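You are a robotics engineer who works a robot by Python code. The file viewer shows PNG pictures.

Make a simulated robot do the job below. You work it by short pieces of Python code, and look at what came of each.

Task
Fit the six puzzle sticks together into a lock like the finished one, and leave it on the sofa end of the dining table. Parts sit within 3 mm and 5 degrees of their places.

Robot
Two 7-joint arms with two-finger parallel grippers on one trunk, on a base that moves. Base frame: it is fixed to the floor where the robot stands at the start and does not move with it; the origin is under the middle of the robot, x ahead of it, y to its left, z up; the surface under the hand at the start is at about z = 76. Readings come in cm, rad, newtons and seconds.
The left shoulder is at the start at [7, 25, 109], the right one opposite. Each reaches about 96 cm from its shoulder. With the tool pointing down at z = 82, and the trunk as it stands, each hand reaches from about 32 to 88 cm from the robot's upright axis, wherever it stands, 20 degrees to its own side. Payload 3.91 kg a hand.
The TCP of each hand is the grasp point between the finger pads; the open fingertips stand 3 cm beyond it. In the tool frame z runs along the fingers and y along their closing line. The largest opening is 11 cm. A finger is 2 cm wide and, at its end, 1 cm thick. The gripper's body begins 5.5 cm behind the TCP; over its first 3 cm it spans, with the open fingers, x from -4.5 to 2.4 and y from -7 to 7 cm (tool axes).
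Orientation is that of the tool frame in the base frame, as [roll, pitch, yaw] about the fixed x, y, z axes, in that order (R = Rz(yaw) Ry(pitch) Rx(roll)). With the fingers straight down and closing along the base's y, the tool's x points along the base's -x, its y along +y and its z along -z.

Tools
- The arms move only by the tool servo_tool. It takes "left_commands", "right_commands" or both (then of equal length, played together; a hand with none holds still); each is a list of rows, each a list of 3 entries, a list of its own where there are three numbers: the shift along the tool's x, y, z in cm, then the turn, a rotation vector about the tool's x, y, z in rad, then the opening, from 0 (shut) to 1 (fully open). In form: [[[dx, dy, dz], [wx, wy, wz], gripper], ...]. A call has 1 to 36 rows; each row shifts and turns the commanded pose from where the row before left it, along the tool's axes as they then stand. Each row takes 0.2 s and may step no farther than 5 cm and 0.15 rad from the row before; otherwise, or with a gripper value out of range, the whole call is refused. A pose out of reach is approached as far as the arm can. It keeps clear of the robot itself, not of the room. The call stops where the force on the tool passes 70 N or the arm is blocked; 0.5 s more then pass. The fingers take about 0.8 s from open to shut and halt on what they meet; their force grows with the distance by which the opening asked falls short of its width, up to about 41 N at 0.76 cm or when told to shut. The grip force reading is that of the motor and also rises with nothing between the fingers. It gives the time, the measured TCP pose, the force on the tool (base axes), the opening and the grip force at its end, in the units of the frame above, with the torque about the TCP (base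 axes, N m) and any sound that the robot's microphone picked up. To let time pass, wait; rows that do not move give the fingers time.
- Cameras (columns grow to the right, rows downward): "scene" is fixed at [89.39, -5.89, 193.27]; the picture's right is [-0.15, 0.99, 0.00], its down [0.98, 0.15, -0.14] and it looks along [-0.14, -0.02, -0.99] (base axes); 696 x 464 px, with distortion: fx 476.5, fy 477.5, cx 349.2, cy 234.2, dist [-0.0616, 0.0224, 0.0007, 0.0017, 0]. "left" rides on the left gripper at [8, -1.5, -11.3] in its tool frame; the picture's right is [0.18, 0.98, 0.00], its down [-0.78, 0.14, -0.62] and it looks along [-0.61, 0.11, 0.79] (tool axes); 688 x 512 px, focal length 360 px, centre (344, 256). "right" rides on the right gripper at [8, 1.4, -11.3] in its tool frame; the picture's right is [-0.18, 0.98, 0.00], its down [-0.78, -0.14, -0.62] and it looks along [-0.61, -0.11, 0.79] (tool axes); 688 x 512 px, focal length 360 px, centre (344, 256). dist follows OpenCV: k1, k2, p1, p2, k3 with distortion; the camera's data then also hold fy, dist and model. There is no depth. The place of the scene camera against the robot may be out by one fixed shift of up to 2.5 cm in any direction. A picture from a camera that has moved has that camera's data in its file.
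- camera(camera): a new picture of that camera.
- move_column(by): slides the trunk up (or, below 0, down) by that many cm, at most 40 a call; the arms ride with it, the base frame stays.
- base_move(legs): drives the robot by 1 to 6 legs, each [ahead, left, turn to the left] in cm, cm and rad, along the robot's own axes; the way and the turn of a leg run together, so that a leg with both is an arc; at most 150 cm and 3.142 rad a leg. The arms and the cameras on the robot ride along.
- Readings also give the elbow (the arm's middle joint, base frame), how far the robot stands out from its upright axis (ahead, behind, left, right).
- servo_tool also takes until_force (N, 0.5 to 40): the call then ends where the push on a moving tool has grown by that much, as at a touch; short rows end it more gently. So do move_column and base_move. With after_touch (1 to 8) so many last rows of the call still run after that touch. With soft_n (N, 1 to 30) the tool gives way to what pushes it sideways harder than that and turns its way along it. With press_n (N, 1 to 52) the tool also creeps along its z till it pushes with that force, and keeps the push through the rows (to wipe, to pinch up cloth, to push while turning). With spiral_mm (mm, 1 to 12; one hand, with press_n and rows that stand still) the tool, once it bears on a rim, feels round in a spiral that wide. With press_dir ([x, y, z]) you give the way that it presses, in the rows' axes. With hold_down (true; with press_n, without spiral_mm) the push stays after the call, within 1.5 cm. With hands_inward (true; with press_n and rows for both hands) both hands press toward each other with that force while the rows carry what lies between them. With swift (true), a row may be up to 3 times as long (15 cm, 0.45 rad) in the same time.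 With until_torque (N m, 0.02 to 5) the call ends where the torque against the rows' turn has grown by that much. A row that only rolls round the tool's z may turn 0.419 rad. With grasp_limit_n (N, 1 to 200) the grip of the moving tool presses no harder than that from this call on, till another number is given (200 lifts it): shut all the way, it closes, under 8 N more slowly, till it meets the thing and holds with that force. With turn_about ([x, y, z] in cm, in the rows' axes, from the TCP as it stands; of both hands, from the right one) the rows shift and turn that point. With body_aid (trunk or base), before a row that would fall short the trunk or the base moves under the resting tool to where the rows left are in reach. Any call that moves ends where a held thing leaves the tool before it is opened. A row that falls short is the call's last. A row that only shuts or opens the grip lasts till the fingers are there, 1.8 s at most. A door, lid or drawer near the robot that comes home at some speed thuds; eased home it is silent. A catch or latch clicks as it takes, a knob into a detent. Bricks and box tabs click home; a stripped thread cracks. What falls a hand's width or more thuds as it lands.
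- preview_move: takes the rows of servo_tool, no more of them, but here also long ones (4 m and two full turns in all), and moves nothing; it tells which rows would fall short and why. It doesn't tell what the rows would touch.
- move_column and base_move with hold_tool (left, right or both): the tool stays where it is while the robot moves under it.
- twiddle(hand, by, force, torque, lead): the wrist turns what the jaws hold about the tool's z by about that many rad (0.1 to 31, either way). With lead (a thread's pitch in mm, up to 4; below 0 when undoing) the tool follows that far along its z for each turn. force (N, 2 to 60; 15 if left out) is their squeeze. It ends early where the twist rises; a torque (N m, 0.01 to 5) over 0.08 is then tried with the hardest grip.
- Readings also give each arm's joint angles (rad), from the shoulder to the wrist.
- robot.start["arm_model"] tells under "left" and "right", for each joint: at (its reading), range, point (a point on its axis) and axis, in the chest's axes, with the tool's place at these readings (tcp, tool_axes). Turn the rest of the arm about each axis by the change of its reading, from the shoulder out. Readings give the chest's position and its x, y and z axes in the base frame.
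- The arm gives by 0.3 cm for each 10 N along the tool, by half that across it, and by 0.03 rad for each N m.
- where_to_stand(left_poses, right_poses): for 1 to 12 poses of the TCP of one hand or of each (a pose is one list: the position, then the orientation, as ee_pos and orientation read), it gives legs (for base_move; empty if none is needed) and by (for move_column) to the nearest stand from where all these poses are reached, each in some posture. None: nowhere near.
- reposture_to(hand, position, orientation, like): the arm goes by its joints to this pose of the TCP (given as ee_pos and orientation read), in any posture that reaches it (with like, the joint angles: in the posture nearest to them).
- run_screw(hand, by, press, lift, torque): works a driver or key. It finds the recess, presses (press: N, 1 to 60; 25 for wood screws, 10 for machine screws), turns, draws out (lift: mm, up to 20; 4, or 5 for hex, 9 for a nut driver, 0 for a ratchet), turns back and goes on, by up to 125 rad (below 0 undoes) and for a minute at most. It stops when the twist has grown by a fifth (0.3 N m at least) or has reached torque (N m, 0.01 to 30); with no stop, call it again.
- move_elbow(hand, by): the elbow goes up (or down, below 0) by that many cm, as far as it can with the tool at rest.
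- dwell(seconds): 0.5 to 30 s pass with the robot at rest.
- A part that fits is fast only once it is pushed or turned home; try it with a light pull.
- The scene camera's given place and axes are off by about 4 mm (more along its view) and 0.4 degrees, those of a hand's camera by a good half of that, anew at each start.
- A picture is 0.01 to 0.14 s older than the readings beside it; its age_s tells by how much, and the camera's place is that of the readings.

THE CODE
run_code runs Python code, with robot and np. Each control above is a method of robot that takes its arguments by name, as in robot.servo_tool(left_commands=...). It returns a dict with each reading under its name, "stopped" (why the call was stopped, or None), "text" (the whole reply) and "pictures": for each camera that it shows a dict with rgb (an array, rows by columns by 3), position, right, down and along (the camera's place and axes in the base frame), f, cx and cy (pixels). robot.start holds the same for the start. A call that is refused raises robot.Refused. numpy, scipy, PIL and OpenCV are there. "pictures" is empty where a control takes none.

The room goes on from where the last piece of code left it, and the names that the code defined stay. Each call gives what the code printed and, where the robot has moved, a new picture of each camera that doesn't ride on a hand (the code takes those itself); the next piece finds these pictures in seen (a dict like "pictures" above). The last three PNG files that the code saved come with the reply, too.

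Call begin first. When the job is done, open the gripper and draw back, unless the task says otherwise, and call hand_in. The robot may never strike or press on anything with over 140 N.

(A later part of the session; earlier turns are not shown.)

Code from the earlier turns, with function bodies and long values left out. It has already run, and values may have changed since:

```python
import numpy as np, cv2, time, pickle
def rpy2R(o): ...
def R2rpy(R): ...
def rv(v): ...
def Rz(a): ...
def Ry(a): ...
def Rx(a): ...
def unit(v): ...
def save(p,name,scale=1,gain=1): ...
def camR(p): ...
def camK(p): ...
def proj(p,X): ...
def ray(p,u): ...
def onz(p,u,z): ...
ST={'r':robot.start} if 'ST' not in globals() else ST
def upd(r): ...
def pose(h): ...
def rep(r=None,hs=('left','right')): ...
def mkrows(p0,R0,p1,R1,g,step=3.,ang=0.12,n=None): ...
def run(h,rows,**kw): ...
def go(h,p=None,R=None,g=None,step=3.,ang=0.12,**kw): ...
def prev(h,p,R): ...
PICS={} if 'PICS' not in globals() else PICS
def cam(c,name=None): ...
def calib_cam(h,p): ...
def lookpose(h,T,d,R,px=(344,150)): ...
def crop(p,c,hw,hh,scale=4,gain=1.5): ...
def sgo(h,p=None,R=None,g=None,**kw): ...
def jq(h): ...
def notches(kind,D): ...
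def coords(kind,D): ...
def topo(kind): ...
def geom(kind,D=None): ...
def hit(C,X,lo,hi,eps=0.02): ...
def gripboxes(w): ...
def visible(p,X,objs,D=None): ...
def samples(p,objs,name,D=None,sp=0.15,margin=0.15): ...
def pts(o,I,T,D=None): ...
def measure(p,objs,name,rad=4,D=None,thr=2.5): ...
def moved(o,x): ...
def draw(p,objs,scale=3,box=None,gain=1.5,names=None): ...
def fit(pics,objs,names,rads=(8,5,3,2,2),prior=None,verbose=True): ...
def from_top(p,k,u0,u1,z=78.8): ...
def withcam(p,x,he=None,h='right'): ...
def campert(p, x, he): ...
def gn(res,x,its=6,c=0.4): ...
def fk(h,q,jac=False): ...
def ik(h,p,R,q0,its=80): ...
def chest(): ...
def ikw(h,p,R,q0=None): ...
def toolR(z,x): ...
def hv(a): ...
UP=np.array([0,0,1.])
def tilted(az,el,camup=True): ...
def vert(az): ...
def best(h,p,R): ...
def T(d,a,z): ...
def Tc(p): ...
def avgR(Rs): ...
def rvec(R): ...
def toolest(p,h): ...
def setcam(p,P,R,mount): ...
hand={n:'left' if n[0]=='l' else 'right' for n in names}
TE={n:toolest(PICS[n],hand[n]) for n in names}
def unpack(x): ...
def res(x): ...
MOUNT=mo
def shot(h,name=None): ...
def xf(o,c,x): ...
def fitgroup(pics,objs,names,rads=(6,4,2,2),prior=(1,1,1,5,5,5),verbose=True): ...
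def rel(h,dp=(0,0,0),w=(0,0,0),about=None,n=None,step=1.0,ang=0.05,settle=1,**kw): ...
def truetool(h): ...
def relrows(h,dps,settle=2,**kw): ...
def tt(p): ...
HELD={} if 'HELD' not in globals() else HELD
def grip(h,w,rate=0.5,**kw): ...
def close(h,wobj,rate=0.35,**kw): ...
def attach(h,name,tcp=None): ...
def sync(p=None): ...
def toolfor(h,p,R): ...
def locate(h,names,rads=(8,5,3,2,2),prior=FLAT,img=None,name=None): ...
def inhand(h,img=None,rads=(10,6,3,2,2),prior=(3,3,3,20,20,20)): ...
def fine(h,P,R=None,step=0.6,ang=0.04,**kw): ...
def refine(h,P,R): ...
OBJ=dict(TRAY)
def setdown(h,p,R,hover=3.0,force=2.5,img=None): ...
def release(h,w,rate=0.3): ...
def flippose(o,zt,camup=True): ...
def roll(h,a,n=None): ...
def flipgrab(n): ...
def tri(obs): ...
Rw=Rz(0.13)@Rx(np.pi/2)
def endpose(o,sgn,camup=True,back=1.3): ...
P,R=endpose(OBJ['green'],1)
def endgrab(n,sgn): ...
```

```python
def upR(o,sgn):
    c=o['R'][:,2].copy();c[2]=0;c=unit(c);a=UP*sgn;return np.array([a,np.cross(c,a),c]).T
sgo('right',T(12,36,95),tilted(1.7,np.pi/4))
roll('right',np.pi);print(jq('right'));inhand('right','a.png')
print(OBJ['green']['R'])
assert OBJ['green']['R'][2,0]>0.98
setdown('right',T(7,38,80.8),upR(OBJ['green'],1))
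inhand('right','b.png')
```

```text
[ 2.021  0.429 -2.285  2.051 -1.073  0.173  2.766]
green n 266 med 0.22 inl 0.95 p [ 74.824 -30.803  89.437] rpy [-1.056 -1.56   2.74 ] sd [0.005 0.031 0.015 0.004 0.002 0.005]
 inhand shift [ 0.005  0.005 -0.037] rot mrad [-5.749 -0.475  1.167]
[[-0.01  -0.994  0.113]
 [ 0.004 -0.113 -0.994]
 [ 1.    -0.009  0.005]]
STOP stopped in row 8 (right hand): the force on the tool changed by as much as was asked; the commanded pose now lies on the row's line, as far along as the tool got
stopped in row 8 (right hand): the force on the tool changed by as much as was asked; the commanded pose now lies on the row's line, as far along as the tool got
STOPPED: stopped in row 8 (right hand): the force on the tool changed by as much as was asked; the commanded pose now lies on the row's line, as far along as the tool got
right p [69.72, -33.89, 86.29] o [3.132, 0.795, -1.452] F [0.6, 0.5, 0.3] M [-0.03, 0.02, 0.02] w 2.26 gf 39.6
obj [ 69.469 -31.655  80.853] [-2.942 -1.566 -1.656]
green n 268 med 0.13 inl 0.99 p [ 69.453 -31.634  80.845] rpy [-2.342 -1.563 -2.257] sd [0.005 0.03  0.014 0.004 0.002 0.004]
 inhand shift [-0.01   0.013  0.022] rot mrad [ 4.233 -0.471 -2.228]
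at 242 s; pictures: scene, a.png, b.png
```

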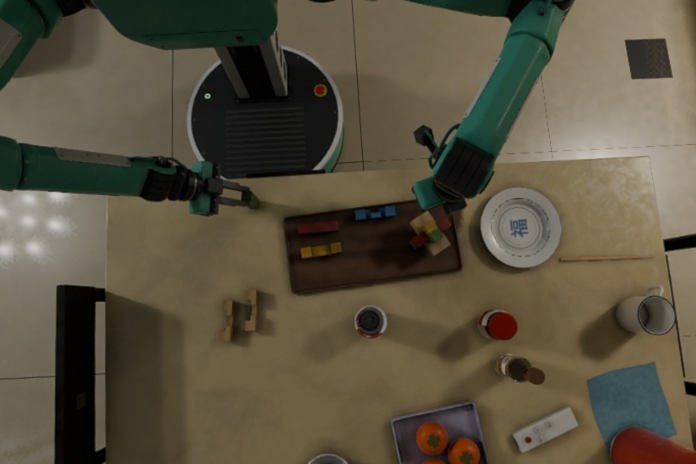

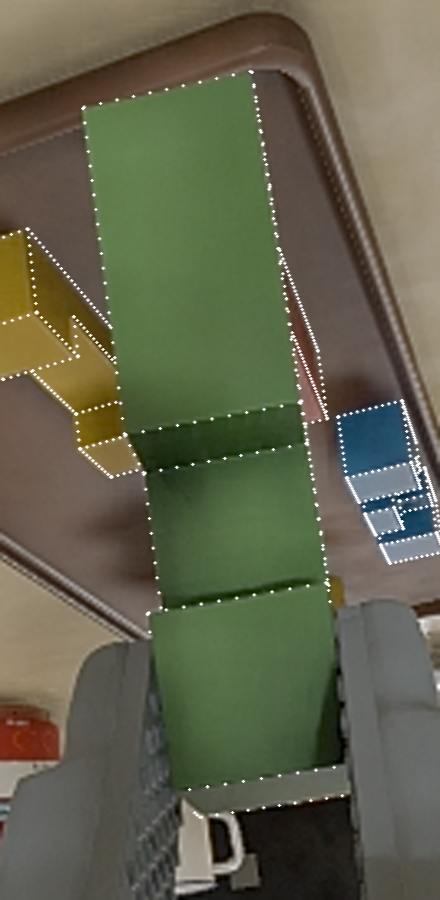

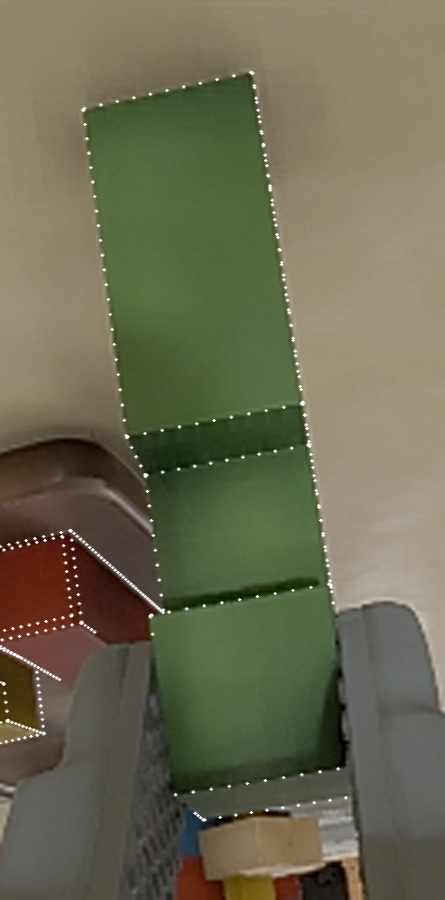

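```python
release('right',4.2,0.2)
P,R=pose('right');rel('right',-R[:,2]*5,step=0.8)
locate('right',['green'],img='a.png',prior=[1,1,1,5,5,3])
sgo('right',T(15,30,97),tilted(1.7,np.pi/4,False))
roll('right',-np.pi)
P,R=endpose(OBJ['yellow'],-1);print(P,Tc(P),ikw('right',P,R))
sgo('right',P-R[:,2]*6+[0,0,11],R,g=3.6/11)
sgo('right',P-R[:,2]*4,R,step=1.5)
locate('right',['yellow'],img='c.png');rep();print(jq('right'))
```

```text
green n 344 med 0.10 inl 0.97 p [ 69.361 -31.563  80.763] rpy [-2.755 -1.569 -1.838] sd [0.006 0.045 0.026 0.005 0.001 0.004]
[ 80.066 -18.316  79.711] [20.214 48.926 79.711] (array([ 1.091,  0.193, -1.459,  1.37 , -1.549,  0.834, -0.717]), np.float64(1.0061826453537014e-15), np.float64(0.5943509126871699), array([ 75.094, -66.831,  97.021]))
yellow n 344 med 0.20 inl 0.92 p [ 78.466 -13.268  77.652] rpy [0.   0.   1.88] sd [0.007 0.013 0.023 0.001 0.001 0.001]
left p [67.86, 8.87, 104.26] o [3.14, 0.001, -2.625] F [-0.4, 0.3, 0.8] M [-0.01, 0.01, -0.02] w 3.95 gf 0.0
right p [81.06, -20.97, 82.29] o [-3.141, -0.785, 1.88] F [0.4, -0.7, -0.1] M [0.0, -0.04, -0.01] w 3.57 gf 0.1
[ 1.337  0.267 -1.726  1.47  -1.276  0.66  -0.73 ]
at 255 s; pictures: scene, a.png, c.png
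```

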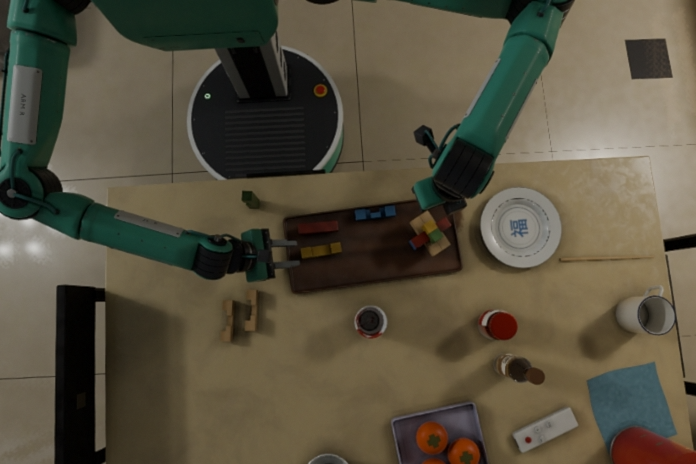

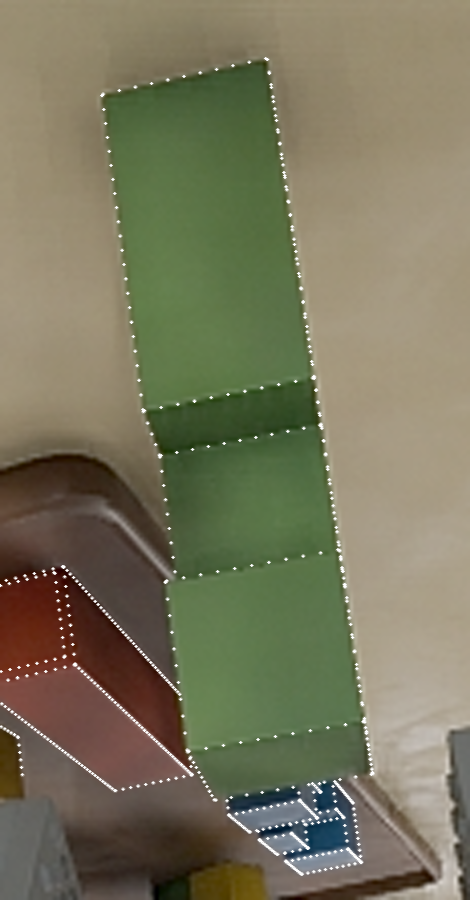

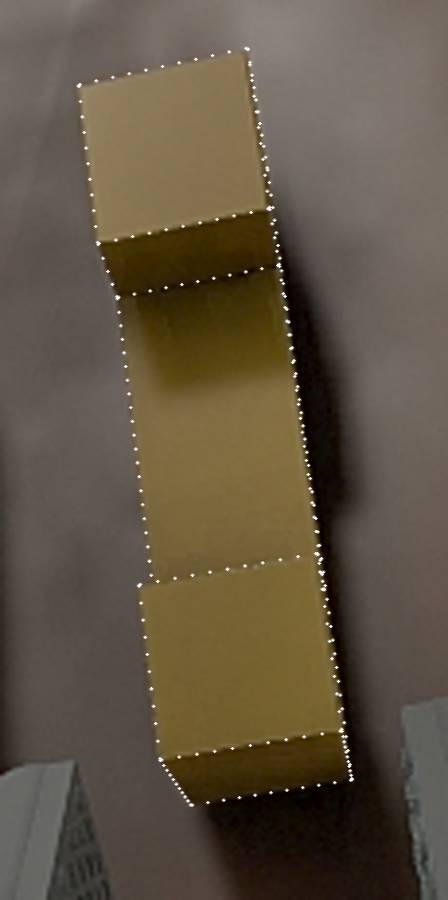

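```python
endgrab('yellow',-1)
sgo('right',T(19,38,97),tilted(1.7,np.pi/4))
roll('right',np.pi);print(jq('right'));inhand('right','a.png')
assert OBJ['yellow']['R'][2,0]<-0.99
setdown('right',T(18,40,80.8),upR(OBJ['yellow'],-1))
inhand('right')
assert abs(OBJ['yellow']['p'][2]-80.8)<0.15 and OBJ['yellow']['R'][2,0]<-0.9995
release('right',4.2,0.2)
P,R=pose('right');rel('right',-R[:,2]*5,step=0.8)
locate('right',['yellow'],img='b.png',prior=[1,1,1,5,5,3])
```

```text
right p [80.1, -18.36, 79.8] o [-3.14, -0.785, 1.88] F [1.0, -0.3, -0.1] M [-0.01, 0.0, 0.0] w 3.57 gf 0.0
right p [80.08, -18.39, 79.81] o [-3.141, -0.782, 1.88] F [0.1, 0.2, 0.2] M [0.01, -0.02, 0.0] w 2.27 gf 40.7
yellow n 269 med 0.20 inl 0.93 p [ 78.354 -13.184  77.773] rpy [0.007 0.005 1.879] sd [0.008 0.014 0.032 0.005 0.005 0.002]
 inhand shift [ 0.102 -0.033  0.014] rot mrad [ 3.96  -5.021  6.935]
right p [80.18, -18.4, 81.88] o [-3.141, -0.78, 1.88] F [0.0, 0.4, 0.5] M [-0.03, -0.01, 0.0] w 2.27 gf 40.9
yellow n 215 med 0.19 inl 0.91 p [ 78.513 -13.176  79.775] rpy [0.017 0.011 1.882] sd [0.01  0.014 0.032 0.006 0.008 0.002]
 inhand shift [ 0.018  0.008 -0.033] rot mrad [ 9.873 -3.624  3.828]
yellow n 266 med 0.16 inl 0.98 p [ 78.45  -13.331  89.772] rpy [ 0.017 -0.003  1.877] sd [0.008 0.013 0.03  0.005 0.005 0.002]
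 inhand shift [-0.012 -0.012  0.007] rot mrad [-2.929  7.156  2.867]
[ 2.018  0.361 -2.241  1.829 -0.581  0.304  2.311]
yellow n 270 med 0.20 inl 0.99 p [ 80.861 -27.118  91.712] rpy [ 1.212  1.563 -0.241] sd [0.005 0.028 0.014 0.004 0.002 0.005]
 inhand shift [-0.01   0.008  0.018] rot mrad [-0.534  0.863 -6.97 ]
STOP stopped in row 11 (right hand): the force on the tool changed by as much as was asked; the commanded pose now lies on the row's line, as far along as the tool got
stopped in row 11 (right hand): the force on the tool changed by as much as was asked; the commanded pose now lies on the row's line, as far along as the tool got
STOPPED: stopped in row 11 (right hand): the force on the tool changed by as much as was asked; the commanded pose now lies on the row's line, as far along as the tool got
right p [79.98, -29.61, 86.22] o [-3.14, 0.787, -1.444] F [0.9, -0.3, -0.4] M [0.01, -0.01, 0.02] w 2.27 gf 40.6
obj [ 79.738 -27.549  80.803] [1.641 1.567 0.184]
yellow n 269 med 0.15 inl 0.97 p [ 79.739 -27.566  80.814] rpy [ 1.173  1.569 -0.283] sd [0.005 0.028 0.014 0.004 0.002 0.005]
 inhand shift [ 0.004  0.    -0.02 ] rot mrad [-2.468  0.981  0.525]
yellow n 344 med 0.15 inl 0.97 p [ 79.764 -27.481  80.739] rpy [ 0.308  1.566 -1.144] sd [0.005 0.042 0.024 0.005 0.001 0.005]
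at 279 s; pictures: scene, a.png, b.png
```

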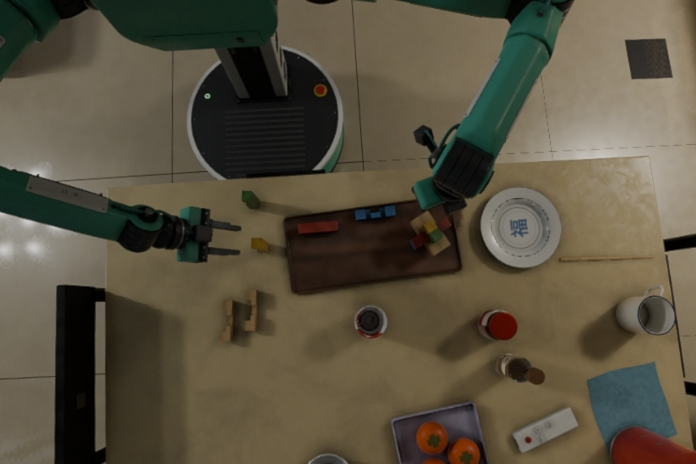

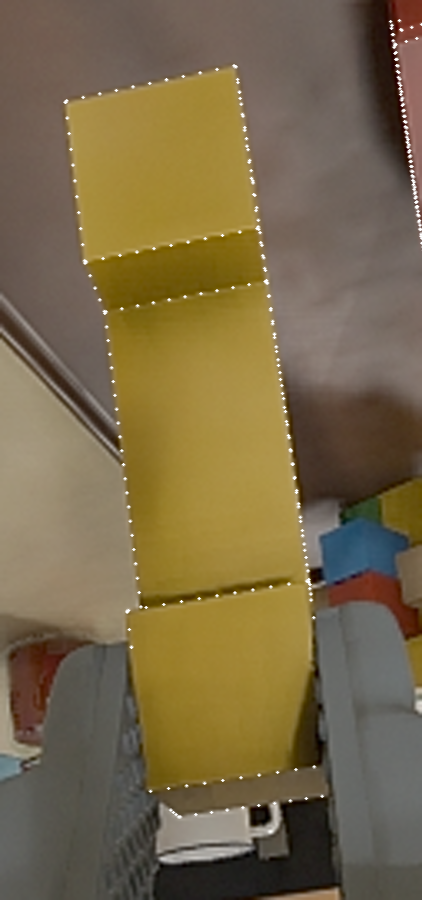

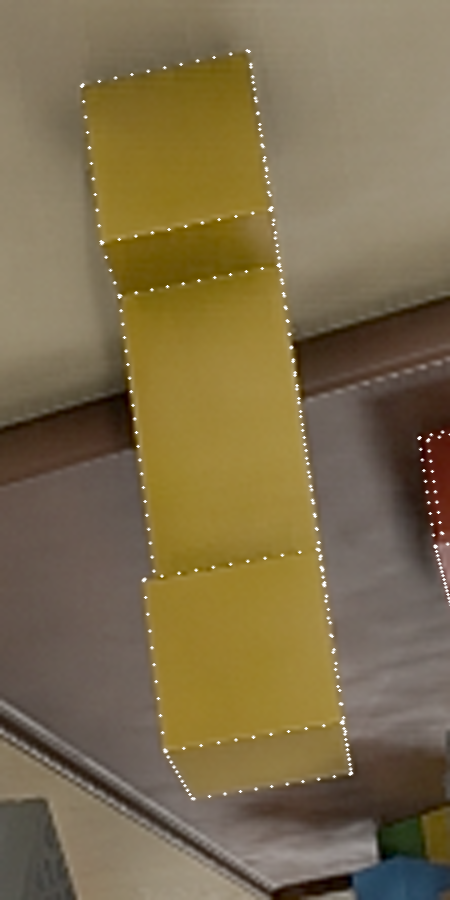

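```python
sgo('right',T(18,26,97),tilted(1.7,np.pi/4,False))
roll('right',-np.pi)
AZB=1.31;ELB=0.436
LR=np.array([hv(AZB+np.pi),hv(AZB-np.pi/2),UP]).T;LP=T(21,22,80.8);print(np.linalg.det(LR))
RB=tilted(AZB,ELB)
def L2W(v): return LP+LR@np.asarray(v,float)
PB=L2W([3.15,0,-2.0])-3*RB[:,2]
print(Tc(PB),ikw('right',PB,RB))
sgo('right',PB+[0,0,14]-RB[:,2]*5,RB,g=4/11);print(jq('right'))
o=OBJ['blue'];a=o['R'][:,0]
R=toolR(-UP,a);P=o['p']+a*3.6;P[2]=76.515+0.6+3
print(jq('left'))
for az in(-1.6,-0.5,0.7): sgo('left',T(14,72,101),vert(az))
sgo('left',P+[0,0,12],R,g=3.5/11);print(jq('left'))
sgo('left',P+[0,0,4],R,step=1.5)
p=locate('left',['blue']);save(draw(p,OBJ,2,box=[0,0,688,320]),'a.png');rep()
```

```text
0.9999999999999999
[18.327 16.775 80.067] (array([ 0.747,  0.997, -1.255,  1.865, -1.252,  0.299, -0.929]), np.float64(1.0923410506678498e-15), np.float64(0.6484297722335459), array([ 61.758, -97.114,  98.1  ]))
[ 1.325  1.267 -1.587  2.124 -1.101  0.34  -0.735]
[ 1.815  1.326 -1.618  1.897 -1.457  1.728 -2.248]
[ 1.651  1.295 -1.754  2.08  -1.611  1.464  2.429]
blue n 375 med 0.29 inl 0.77 p [67.394 -1.676 77.749] rpy [0.   0.   1.84] sd [0.008 0.015 0.025 0.001 0.001 0.002]
left p [66.38, 1.96, 84.19] o [3.135, 0.0, 1.844] F [1.0, 0.7, 0.4] M [0.01, -0.04, 0.02] w 3.48 gf 0.0
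right p [83.83, -54.71, 96.26] o [-3.132, -1.132, 1.299] F [-0.6, 0.4, 0.3] M [0.0, 0.0, 0.01] w 4.05 gf 0.1
at 297 s; pictures: scene, a.png
```

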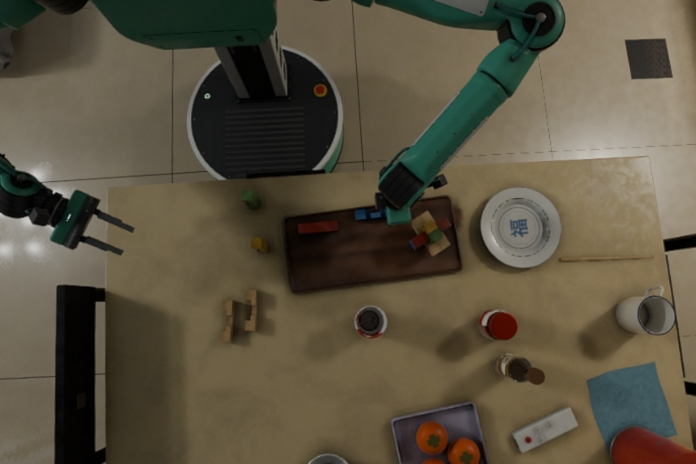

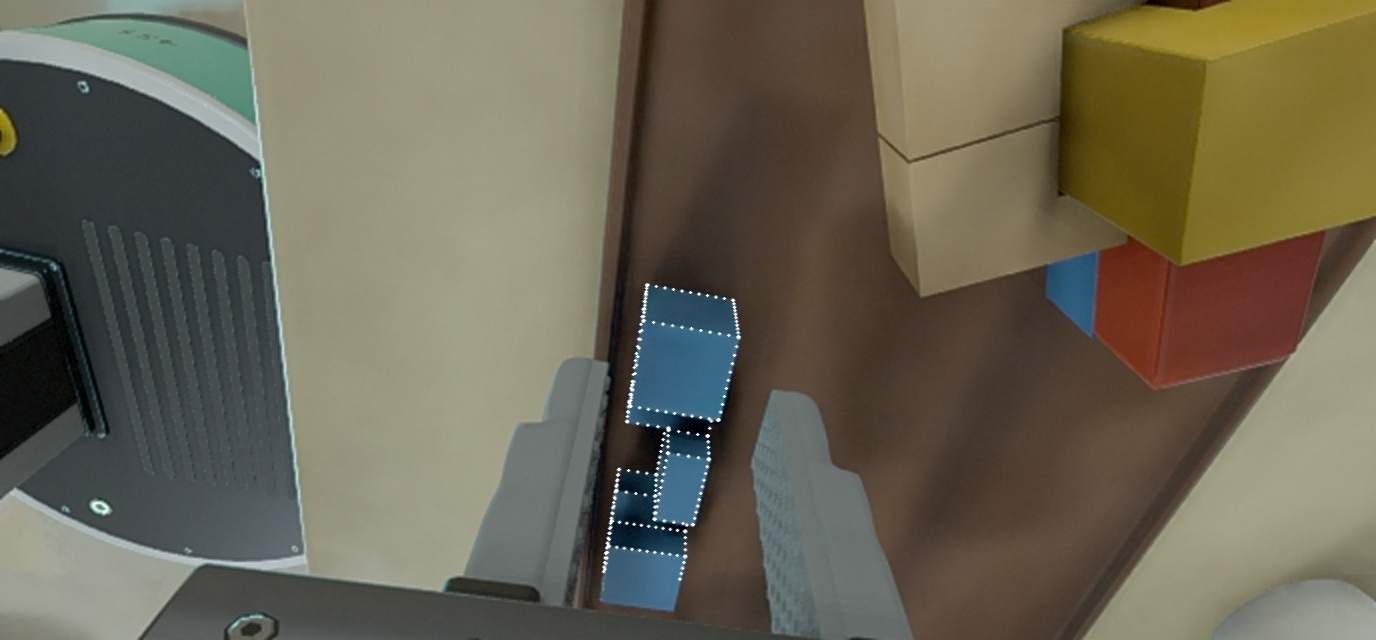

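```python
PICS['bl']=p
o=OBJ['blue']
def cal(n):
    h=hand[n];return setcam(PICS[n],*TE[n],MOUNT[h])
ims=[]
for q in (p,cal('s2'),cal('s7'),cal('l1'),cal('l4'),cal('l3')):
    u0=proj(q,o['p']+o['R']@[1.5,2,0])[0];x0=int(np.clip(u0[0]-55,0,578));y0=int(np.clip(u0[1]-45,0,400))
    im=cv2.resize((255*(q['rgb'][y0:y0+90,x0:x0+110]/255.)**(1/1.8)).astype(np.uint8),None,fx=4,fy=4,interpolation=cv2.INTER_CUBIC)
    for b,z,col in((2.3,77.2,(255,0,0)),(2.3,77.7,(0,255,0)),(1.175,76.515,(255,255,255))):
        for a_ in np.arange(0,5,0.5):
            X=o['p']+o['R']@[a_,b,0];X[2]=z;u=(proj(q,X)[0]-[x0,y0])*4-0.5;cv2.circle(im,(int(u[0]),int(u[1])),1,col,-1)
    ims.append(im)
save(np.vstack([np.hstack(ims[:3]),np.hstack(ims[3:])]),'a.png')
```

```text
at 297 s; pictures: a.png
```

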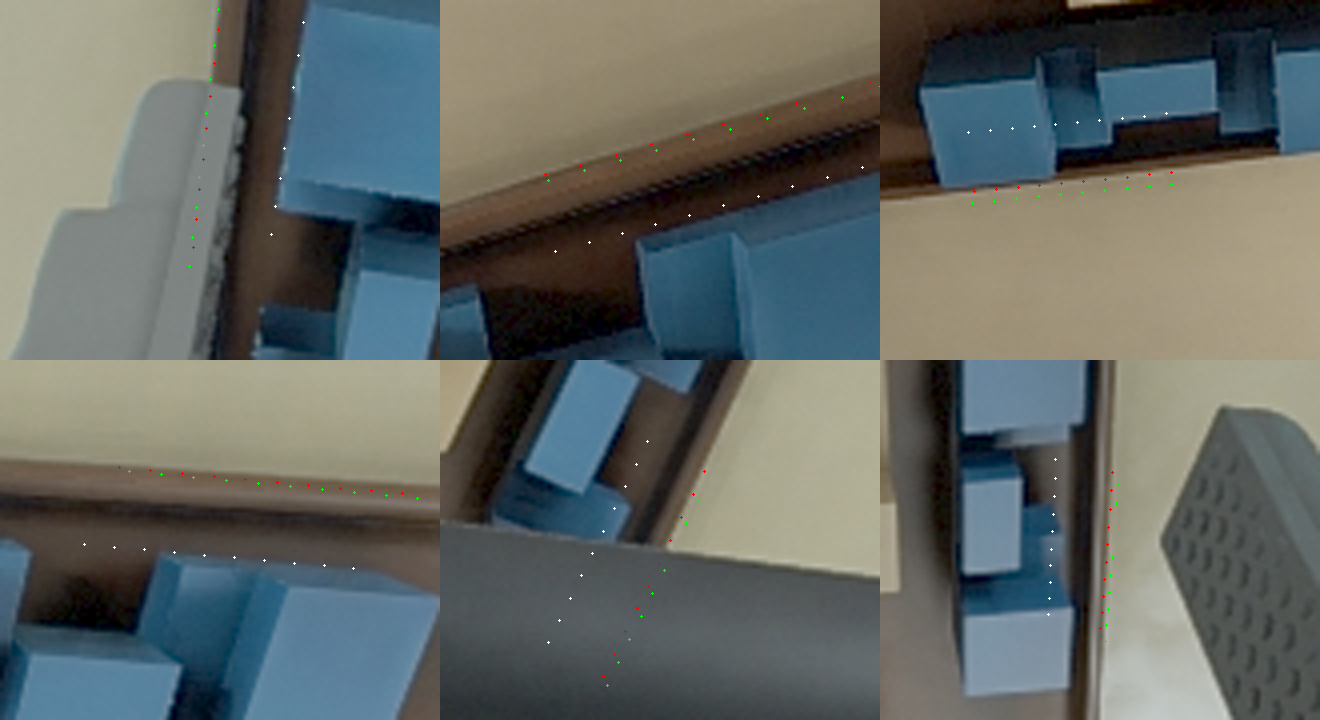

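```python
o=OBJ['blue'];a=o['R'][:,0]
R=toolR(-UP,a);P=o['p']+a*3.6;P[2]=77.35+3
refine('left',P+[0,0,2.5],R)
r=rel('left',[0,0,-2.5],step=0.25,until_force=3);rep(r,['left'])
if r['stopped']: rel('left',[0,0,0.2])
r=close('left',2.35);rep(r,['left']);attach('left','blue');inhand('left')
rel('left',[0,0,2],step=0.4);inhand('left')
rel('left',[0,0,12],step=1.5);inhand('left','a.png');rep(None,['left'])
```

```text
left p [66.54, 1.7, 80.23] o [-3.138, 0.007, 1.834] F [0.3, 0.2, 0.8] M [-0.03, -0.02, 0.01] w 3.48 gf 0.1
left p [66.49, 1.65, 80.26] o [-3.132, 0.007, 1.834] F [0.4, -0.9, 1.7] M [0.01, -0.02, -0.02] w 2.3 gf 39.7
blue n 175 med 0.17 inl 0.97 p [67.317 -1.743 77.702] rpy [ 0.009 -0.002  1.845] sd [0.015 0.028 0.044 0.005 0.006 0.003]
 inhand shift [-0.014 -0.016  0.031] rot mrad [ 9.007  1.018 -5.601]
blue n 178 med 0.16 inl 0.98 p [67.387 -1.76  79.717] rpy [ 0.013 -0.005  1.846] sd [0.014 0.027 0.041 0.005 0.006 0.002]
 inhand shift [-0.004 -0.002  0.01 ] rot mrad [2.828 1.476 0.778]
blue n 176 med 0.15 inl 0.98 p [67.347 -1.873 91.777] rpy [ 0.011 -0.006  1.845] sd [0.014 0.026 0.042 0.005 0.006 0.002]
 inhand shift [-0.002  0.     0.001] rot mrad [-1.921  1.469 -0.233]
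left p [66.42, 1.55, 94.31] o [-3.13, 0.004, 1.833] F [0.2, 0.6, -0.6] M [0.03, 0.01, -0.03] w 2.3 gf 40.0
at 305 s; pictures: scene, a.png
```

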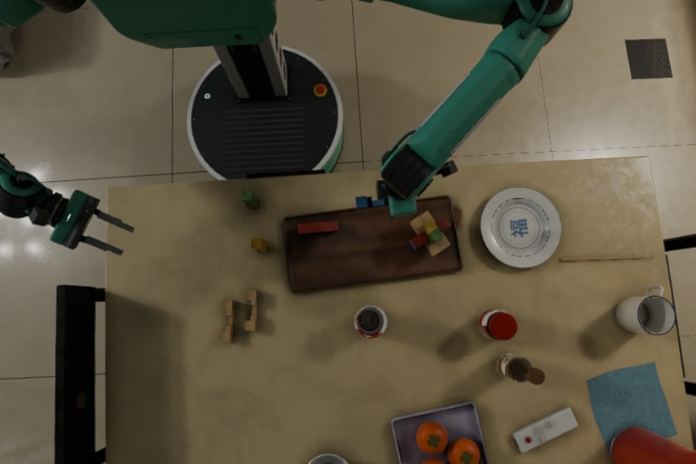

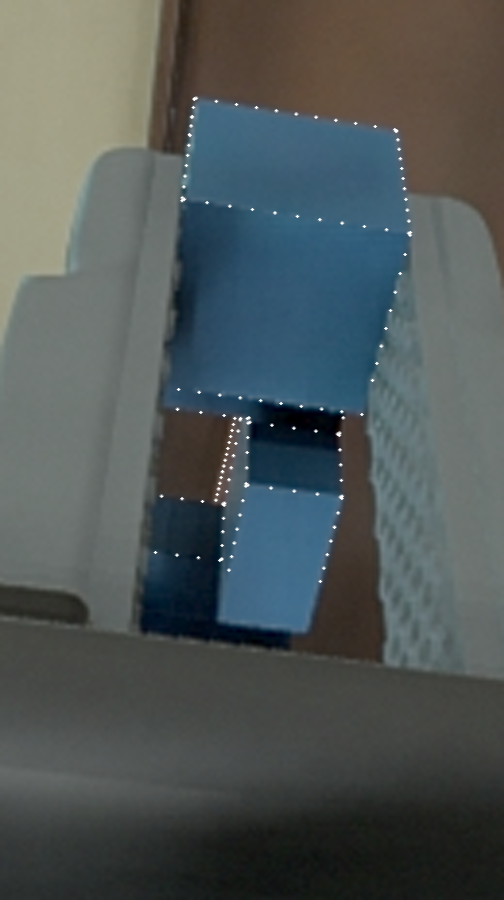

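```python
RBLUE=LR@np.diag([-1.,-1,1])
P,R=toolfor('left',L2W([0,0,-1.25+14]),RBLUE)
sgo('left',pose('left')[0]+[0,0,2]);sgo('left',P,R);print(jq('left'))
P,R=toolfor('left',L2W([0,0,-1.25+4]),RBLUE)
sgo('left',P,R,step=1.5)
inhand('left')
sgo('right',PB+[0,0,4]-RB[:,2]*4,RB,step=1.5)
p=locate('right',['blue'],prior=[1,1,1,5,5,5]);save(draw(p,OBJ,2,box=[0,0,688,320]),'a.png');rep();print(jq('right'),Tc(ST['r']['right_elbow']))
```

```text
[ 1.597  0.108 -1.606  1.393 -1.545  1.536  2.389]
blue n 161 med 0.13 inl 0.98 p [ 86.493 -44.621  83.317] rpy [-0.003  0.002  1.304] sd [0.008 0.028 0.042 0.005 0.006 0.003]
 inhand shift [-0.075  0.009  0.098] rot mrad [-1.007 -5.545  5.286]
blue n 354 med 0.23 inl 0.87 p [ 86.595 -44.514  83.355] rpy [0.009 0.003 1.305] sd [0.009 0.04  0.037 0.003 0.005 0.002]
left p [87.48, -41.17, 85.91] o [3.139, 0.008, 1.297] F [0.4, 0.3, -0.6] M [0.02, 0.0, -0.02] w 2.3 gf 39.8
right p [84.15, -53.22, 85.64] o [-3.139, -1.137, 1.318] F [-0.1, 0.3, -0.5] M [-0.02, 0.0, 0.0] w 4.05 gf 0.2
[ 1.019  1.145 -1.517  1.988 -0.983  0.234 -1.073] [-14.586 -27.466 106.01 ]
at 315 s; pictures: scene, a.png
```

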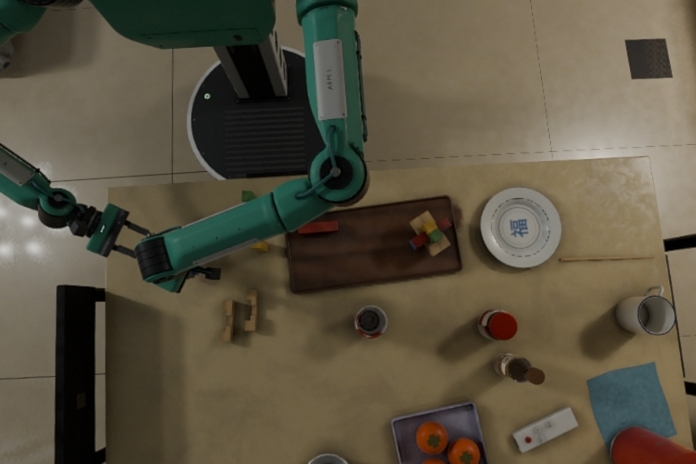

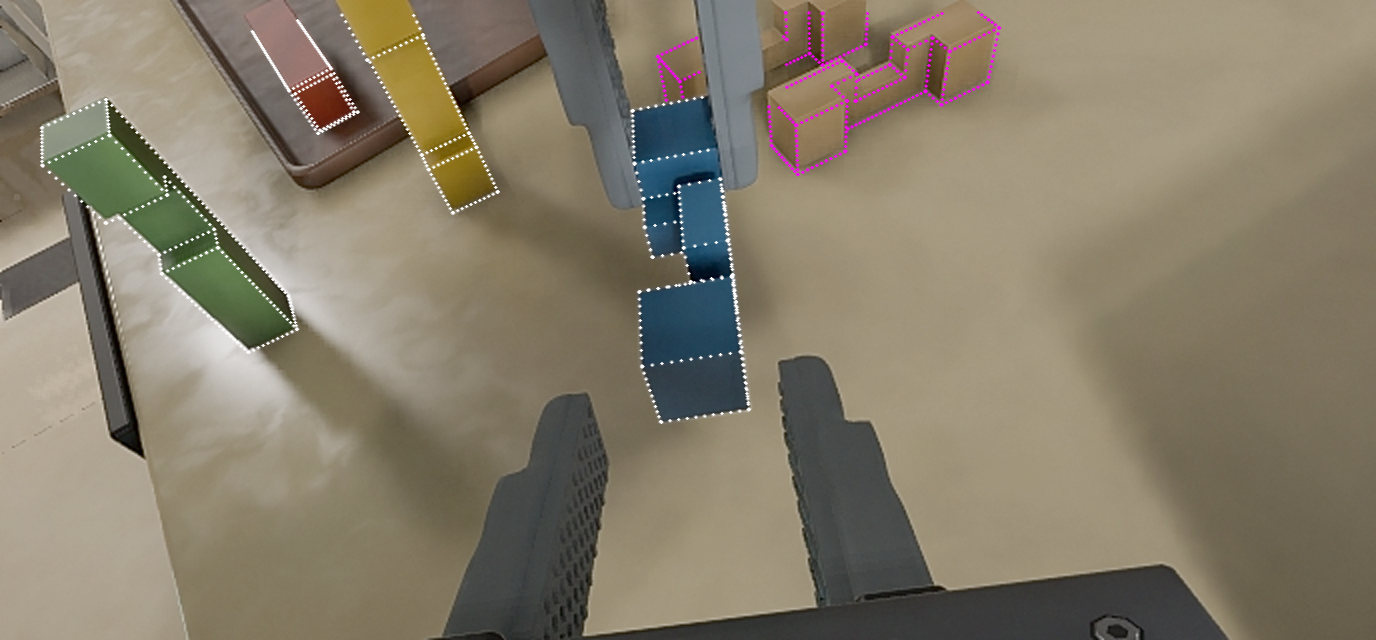

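```python
Rrel=RBLUE.T@RB;prel=RBLUE.T@(PB-L2W([0,0,-1.25]))
def servoB(back=0):
    p=locate('right',['blue'],prior=[1,1,1,5,5,5]);o=OBJ['blue'];Pe,Re=p['tcp']
    Rt=o['R']@Rrel;Pt=o['p']+o['R']@prel-Rt[:,2]*back
    e=Pt-Pe;w=rvec(Rt@Re.T);print('err',LR.T@e,LR.T@w*1000);return e,w
e,w=servoB(1.5);r=rel('right',e,w,step=0.5,until_force=4)
e,w=servoB(0);r=rel('right',e,w,step=0.3,until_force=4)
e,w=servoB(0)
if np.linalg.norm(e)>0.08: rel('right',e,w);e,w=servoB(0)
p=shot('right');save(draw(p,OBJ,None,names=['blue']),'a.png');rep()
```

```text
blue n 355 med 0.24 inl 0.87 p [ 86.595 -44.514  83.355] rpy [0.009 0.003 1.305] sd [0.009 0.04  0.037 0.003 0.005 0.002]
err [-1.734  0.096 -1.136] [ -8.324  -5.715 -13.847]
blue n 337 med 0.21 inl 0.88 p [ 86.522 -44.564  83.395] rpy [0.006 0.005 1.304] sd [0.008 0.031 0.03  0.003 0.004 0.002]
err [-1.36   0.131 -0.535] [-0.658 -1.332  2.375]
blue n 328 med 0.16 inl 0.84 p [ 86.572 -44.524  83.354] rpy [-0.004  0.001  1.304] sd [0.007 0.024 0.025 0.003 0.004 0.002]
err [-0.091 -0.096 -0.061] [9.044 2.707 1.308]
blue n 325 med 0.19 inl 0.82 p [ 86.547 -44.52   83.37 ] rpy [0.    0.001 1.306] sd [0.007 0.025 0.026 0.003 0.004 0.002]
err [-0.026  0.025  0.074] [4.41  1.438 3.483]
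left p [87.48, -41.17, 85.91] o [3.139, 0.008, 1.297] F [0.4, 0.1, 0.0] M [-0.02, -0.01, -0.06] w 2.26 gf 39.9
right p [84.87, -50.23, 83.78] o [-3.129, -1.132, 1.292] F [0.6, 0.5, -0.3] M [-0.03, 0.01, 0.04] w 4.05 gf 0.0
at 318 s; pictures: scene, a.png
```

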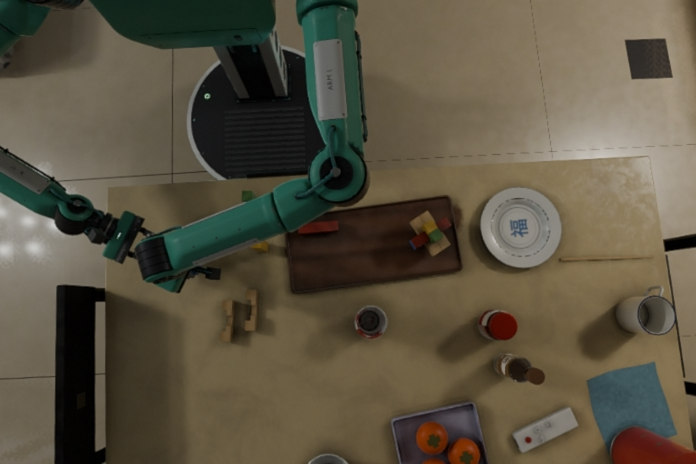

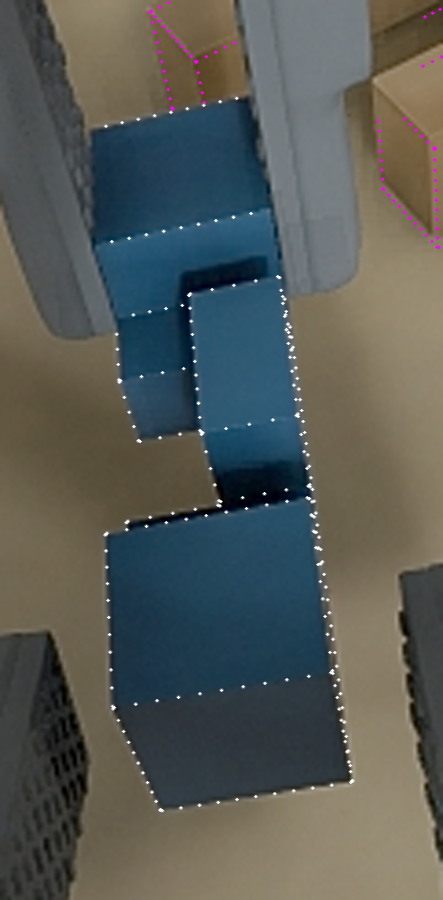

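```python
r=close('right',2.35,rate=0.3);rep(r)
assert 2.1<r['right_grip_width']<2.4 and r['right_gripper_force']>30
p=locate('right',['blue'],prior=[1,1,1,5,5,5]);attach('right','blue',p['tcp'])
release('left',4.0,0.3)
rel('left',[0,0,5],step=1)
inhand('right','a.png');rep()
print(HELD['right'][1],-Rrel.T@prel,rvec(HELD['right'][2]@Rrel))
```

```text
left p [87.5, -41.21, 85.92] o [3.139, 0.005, 1.294] F [-0.8, -1.1, -1.2] M [0.14, 0.03, -0.06] w 2.26 gf 40.0
right p [84.92, -50.24, 83.83] o [3.141, -1.135, 1.308] F [1.8, 1.4, 1.2] M [0.01, -0.03, -0.04] w 2.24 gf 40.3
blue n 275 med 0.21 inl 0.81 p [ 86.57  -44.606  83.385] rpy [ 0.003 -0.002  1.302] sd [0.008 0.03  0.03  0.003 0.006 0.003]
blue n 348 med 0.21 inl 0.85 p [ 86.481 -44.606  83.243] rpy [ 0.008 -0.     1.302] sd [0.007 0.029 0.03  0.003 0.005 0.002]
 inhand shift [-0.007 -0.003  0.011] rot mrad [0.817 0.215 3.61 ]
left p [87.49, -40.91, 90.89] o [3.14, 0.012, 1.297] F [-0.6, -0.5, 0.2] M [0.0, -0.02, -0.01] w 4.01 gf 0.1
right p [84.88, -50.27, 83.78] o [-3.14, -1.133, 1.308] F [-0.1, -0.1, -0.5] M [-0.03, -0.01, -0.04] w 2.24 gf 39.8
[ 2.007 -0.008  5.547] [ 2.01  -0.     5.539] [-0.003  0.002  0.01 ]
at 324 s; pictures: scene, a.png
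```

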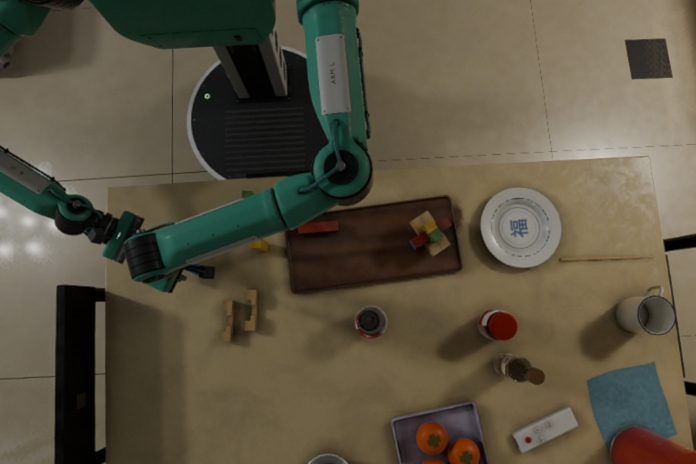

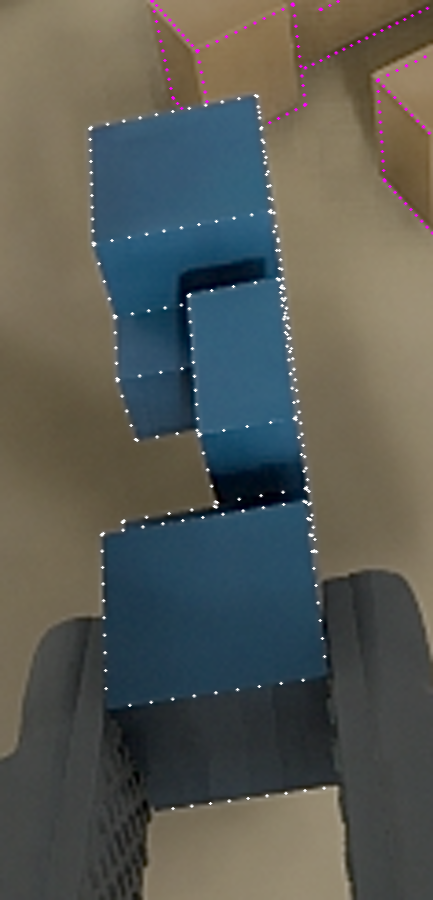

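```python
sgo('left',L2W([-8,0,18]),vert(1.0))
sgo('left',T(10,36,101),vert(-0.3))
def topgrip(o,side,depth=1.9):
    c=o['R'][:,2].copy();c[2]=0;R=toolR(-UP,unit(c)*side);P=o['p'].copy();P[2]=85.6-depth+3;return P,R
P,R=topgrip(OBJ['green'],1)
sgo('left',P+[0,0,10],R,g=4.2/11)
sgo('left',P+[0,0,3.5],R,step=1.5)
def moveheld(h,p,R,**kw):
    q=shot(h);P,Rt=toolfor(h,p,R);Pe,Re=q['tcp'];return rel(h,P-Pe,rvec(Rt@Re.T),**kw)
r=moveheld('right',L2W([0,0,-0.95]),RBLUE,step=0.3,until_force=4);rep(r)
inhand('right');print(LR.T@(OBJ['blue']['p']-LP))
locate('left',['green'],img='a.png');print(jq('left'))
```

```text
left p [69.29, -31.64, 90.1] o [3.138, 0.003, -1.445] F [-0.1, 0.2, -0.1] M [0.0, -0.01, 0.0] w 4.25 gf 0.0
right p [85.0, -50.12, 80.62] o [3.13, -1.131, 1.324] F [0.4, 0.6, 0.4] M [-0.02, 0.02, -0.04] w 2.24 gf 40.3
blue n 347 med 0.22 inl 0.90 p [ 86.491 -44.465  80.078] rpy [0.007 0.004 1.307] sd [0.007 0.031 0.031 0.003 0.005 0.001]
 inhand shift [ 0.008 -0.    -0.021] rot mrad [ 2.507 -1.257  3.532]
[-0.006 -0.012 -0.722]
green n 315 med 0.20 inl 0.88 p [ 69.338 -31.609  80.762] rpy [-2.701 -1.569 -1.886] sd [0.006 0.013 0.028 0.001 0.001 0.005]
[ 1.484  0.492 -1.649  2.1   -1.698  1.51  -0.031]
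at 335 s; pictures: scene, a.png
```

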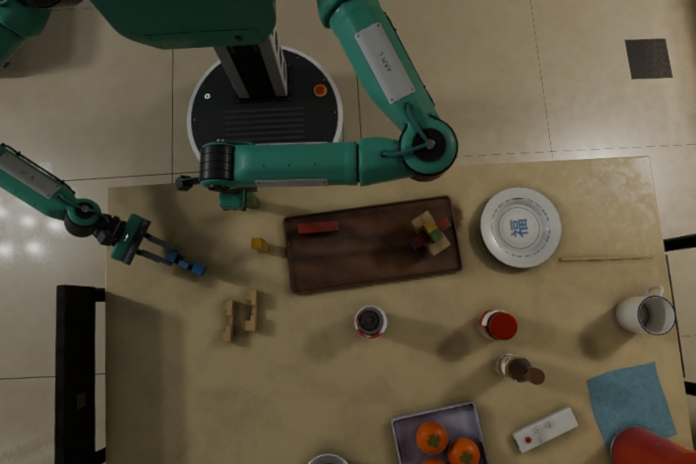

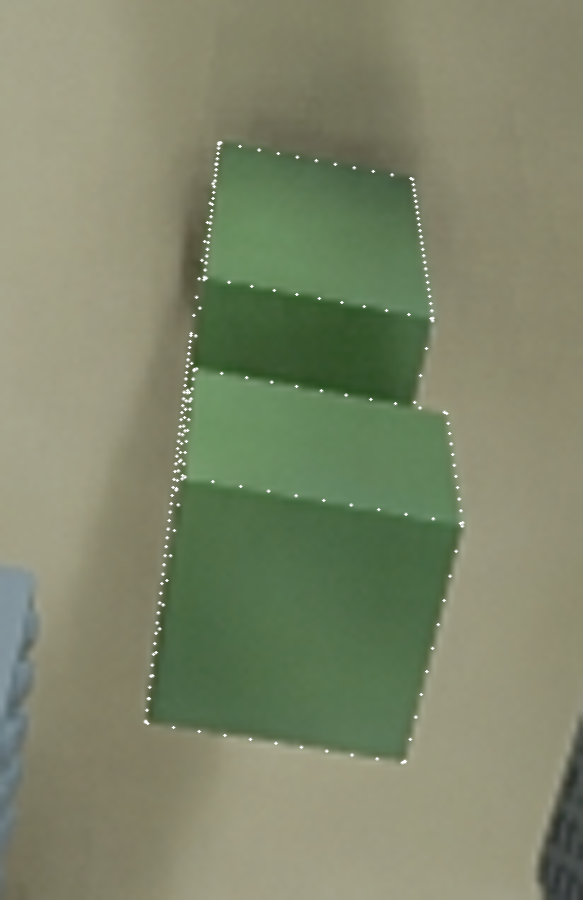

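```python
def topgrab(n,side,off=0.0):
    o=OBJ[n];P,R=topgrip(o,side);P=P-o['R'][:,2]*off
    refine('left',P+[0,0,2.6],R)
    r=rel('left',[0,0,-2.6],step=0.4);refine('left',P,R)
    p=locate('left',[n]);print('offset in tool',p['tcp'][1].T@(OBJ[n]['p']-p['tcp'][0]))
    r=close('left',2.35,rate=0.2);rep(r,['left']);attach('left',n,p['tcp']);inhand('left')
    rel('left',[0,0,1.5],step=0.4);inhand('left','a.png')
topgrab('green',1)
RG=LR@np.array([[0,0,1.],np.cross([0,1,0],[0,0,1.]),[0,1,0]]).T
P,R=toolfor('left',L2W([0,-1.2-3.5,1.0]),RG);print(prev('left',P,R),Tc(P))
```

```text
green n 316 med 0.18 inl 0.87 p [ 69.338 -31.636  80.773] rpy [-2.781 -1.57  -1.808] sd [0.005 0.014 0.024 0.001 0.001 0.004]
offset in tool [-0.052  0.025  5.868]
left p [69.41, -31.6, 86.72] o [-3.138, 0.003, -1.447] F [0.4, -0.2, -0.2] M [-0.03, -0.01, 0.05] w 2.23 gf 40.2
green n 192 med 0.12 inl 0.97 p [ 69.293 -31.551  80.759] rpy [ 0.134 -1.568  1.566] sd [0.012 0.024 0.055 0.003 0.003 0.006]
 inhand shift [-0.019  0.002  0.085] rot mrad [-0.199 11.235 -5.66 ]
green n 204 med 0.18 inl 0.98 p [ 69.319 -31.63   82.215] rpy [-0.454 -1.57   2.16 ] sd [0.011 0.026 0.061 0.003 0.002 0.006]
 inhand shift [ 0.035 -0.013 -0.072] rot mrad [ 1.238 -1.897 -6.679]
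every row is in reach [16.866 24.112 87.681]
at 344 s; pictures: scene, a.png
```

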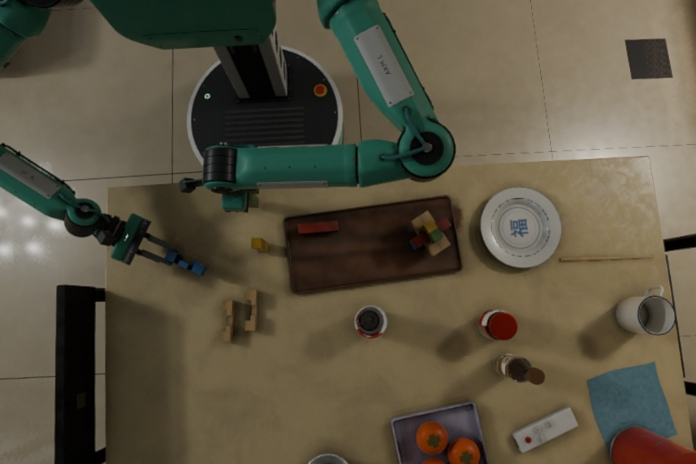

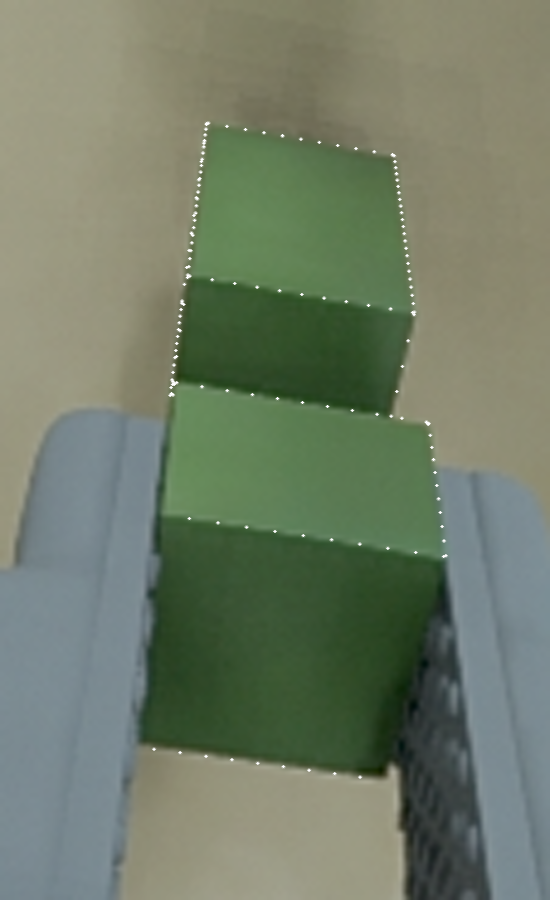

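```python
helpers11=r'''
def joint(names,rads=(6,3,2,2),hs=('right','left'),standing=(),img=None,verbose=True,loose=1.0):
    ps={h:shot(h) for h in hs}
    for h,(n,a,b) in HELD.items():
        P,R=ps[h]['tcp'] if h in ps else pose(h);OBJ[n]=dict(k=OBJ[n]['k'],p=P+R@a,R=R@b)
    for h in hs: ps[h]['hands']=[(*(ps[g]['tcp'] if g in ps else pose(g)),ST['r'][g+'_grip_width']) for g in('left','right')]
    o0={n:OBJ[n] for n in names};nc=len(hs);x=np.zeros(6*nc+6*len(names))
    heldby={v[0]:h for h,v in HELD.items()}
    def un(x):
        q={}
        for i,h in enumerate(hs):
            P,R=ps[h]['tcp'];q[h]=setcam(ps[h],P+x[6*i:6*i+3],rv(x[6*i+3:6*i+6])@R,MOUNT[h])
        ob=dict(OBJ)
        for j,n in enumerate(names): ob[n]=moved(o0[n],x[6*nc+6*j:6*nc+6*j+6])
        return q,ob
    for h in hs: measure(ps[h],OBJ,names[0],2)
    for rad in rads:
        q,ob=un(x);M=[]
        for h in hs:
            for n in names:
                m=measure(q[h],ob,n,rad)
                if m is not None and len(m['I']): M.append((h,n,m,(pts(ob[n],m['I'],m['T'])-ob[n]['p'])@ob[n]['R']))
        def f(x):
            q,ob=un(x);r=[((proj(q[h],X@ob[n]['R'].T+ob[n]['p'])-m['m'])*m['n']).sum(1)*m['w'] for h,n,m,X in M]
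            pr=[x[:6*nc]/np.tile([.05,.05,.05,.002,.002,.002],nc)]
            for j,n in enumerate(names):
                if n in heldby and heldby[n] in hs:
                    P,R=q[heldby[n]]['tcp'];_,a,b=HELD[heldby[n]]
                    pr.append(np.r_[(R.T@(ob[n]['p']-P)-a)/(0.05*loose),rvec(R.T@ob[n]['R']@b.T)/(0.006*loose)])
                elif n in standing:
                    v=ob[n]['R'][:,0];y=x[6*nc+6*j:]
                    pr.append(np.r_[y[:2]/0.3,(ob[n]['p'][2]-80.8)/0.03,v[:2]/0.005,y[5]/0.05])
                else: pr.append(x[6*nc+6*j:6*nc+6*j+6]/[.2,.2,.2,.03,.03,.03])
            return np.concatenate(r),np.concatenate(pr)
        x,sd,r=gn(f,x,3,max(0.3,rad*0.2))
    q,ob=un(x);OBJ.update(ob);ST['q']=q
    if verbose:
        i=0;s=''
        for h,n,m,X in M:
            k=len(X);s+='%s/%s %d %.2f; '%(h[0],n,k,np.mean(np.abs(r[i:i+k])<0.6));i+=k
        print(s)
    if img:
        for h,nm in zip(hs,('a.png','b.png')): save(draw(q[h],OBJ,None,names=names),nm)
    return q
def lockframe():
    b=OBJ['blue'];X=-b['R'][:,0].copy();X[2]=0;X=unit(X);R=np.array([X,np.cross(UP,X),UP]).T
    return np.r_[b['p'][:2],80.8],R
def show(names):
    P,R=lockframe()
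    for n in names:
        o=OBJ[n];M=R.T@o['R'];N=np.round(M);print(' ',n,R.T@(o['p']-P),'mrad',np.round(rvec(M@N.T)*1000,1))
def aim(h,pl,Rl):
    P,R=lockframe();o=OBJ[HELD[h][0]]
    return P+R@np.asarray(pl,float)-o['p'],rvec(R@Rl@o['R'].T),o['p']
def rehold():
    for h,(n,a,b) in list(HELD.items()):
        if h in ST['q']: attach(h,n,ST['q'][h]['tcp'])
'''
exec(helpers11);open('h11.py','w').write(helpers11)
sgo('left',T(11,32,88.2),R,step=1.5,ang=0.1)
fine('left',P-LR[:,0]*3,R,step=1.0)
joint(['blue','green'],img=True);show(['blue','green']);rep()
```

```text
r/blue 339 0.86; r/green 225 0.97; l/blue 354 0.99; l/green 227 0.91; 
  blue [ 0.     0.    -0.839] mrad [ 2.4 -3.8  0. ]
  green [-3.056 -4.565  1.248] mrad [ 7.  -6.9 -2.4]
left p [82.82, -40.43, 87.77] o [3.141, -0.001, -0.274] F [-0.1, -0.1, 0.0] M [-0.01, 0.02, -0.01] w 2.23 gf 40.2
right p [85.01, -50.15, 80.59] o [3.13, -1.131, 1.324] F [-0.5, -0.2, -0.3] M [-0.05, 0.0, 0.01] w 2.24 gf 39.9
at 349 s; pictures: scene, a.png, b.png
```

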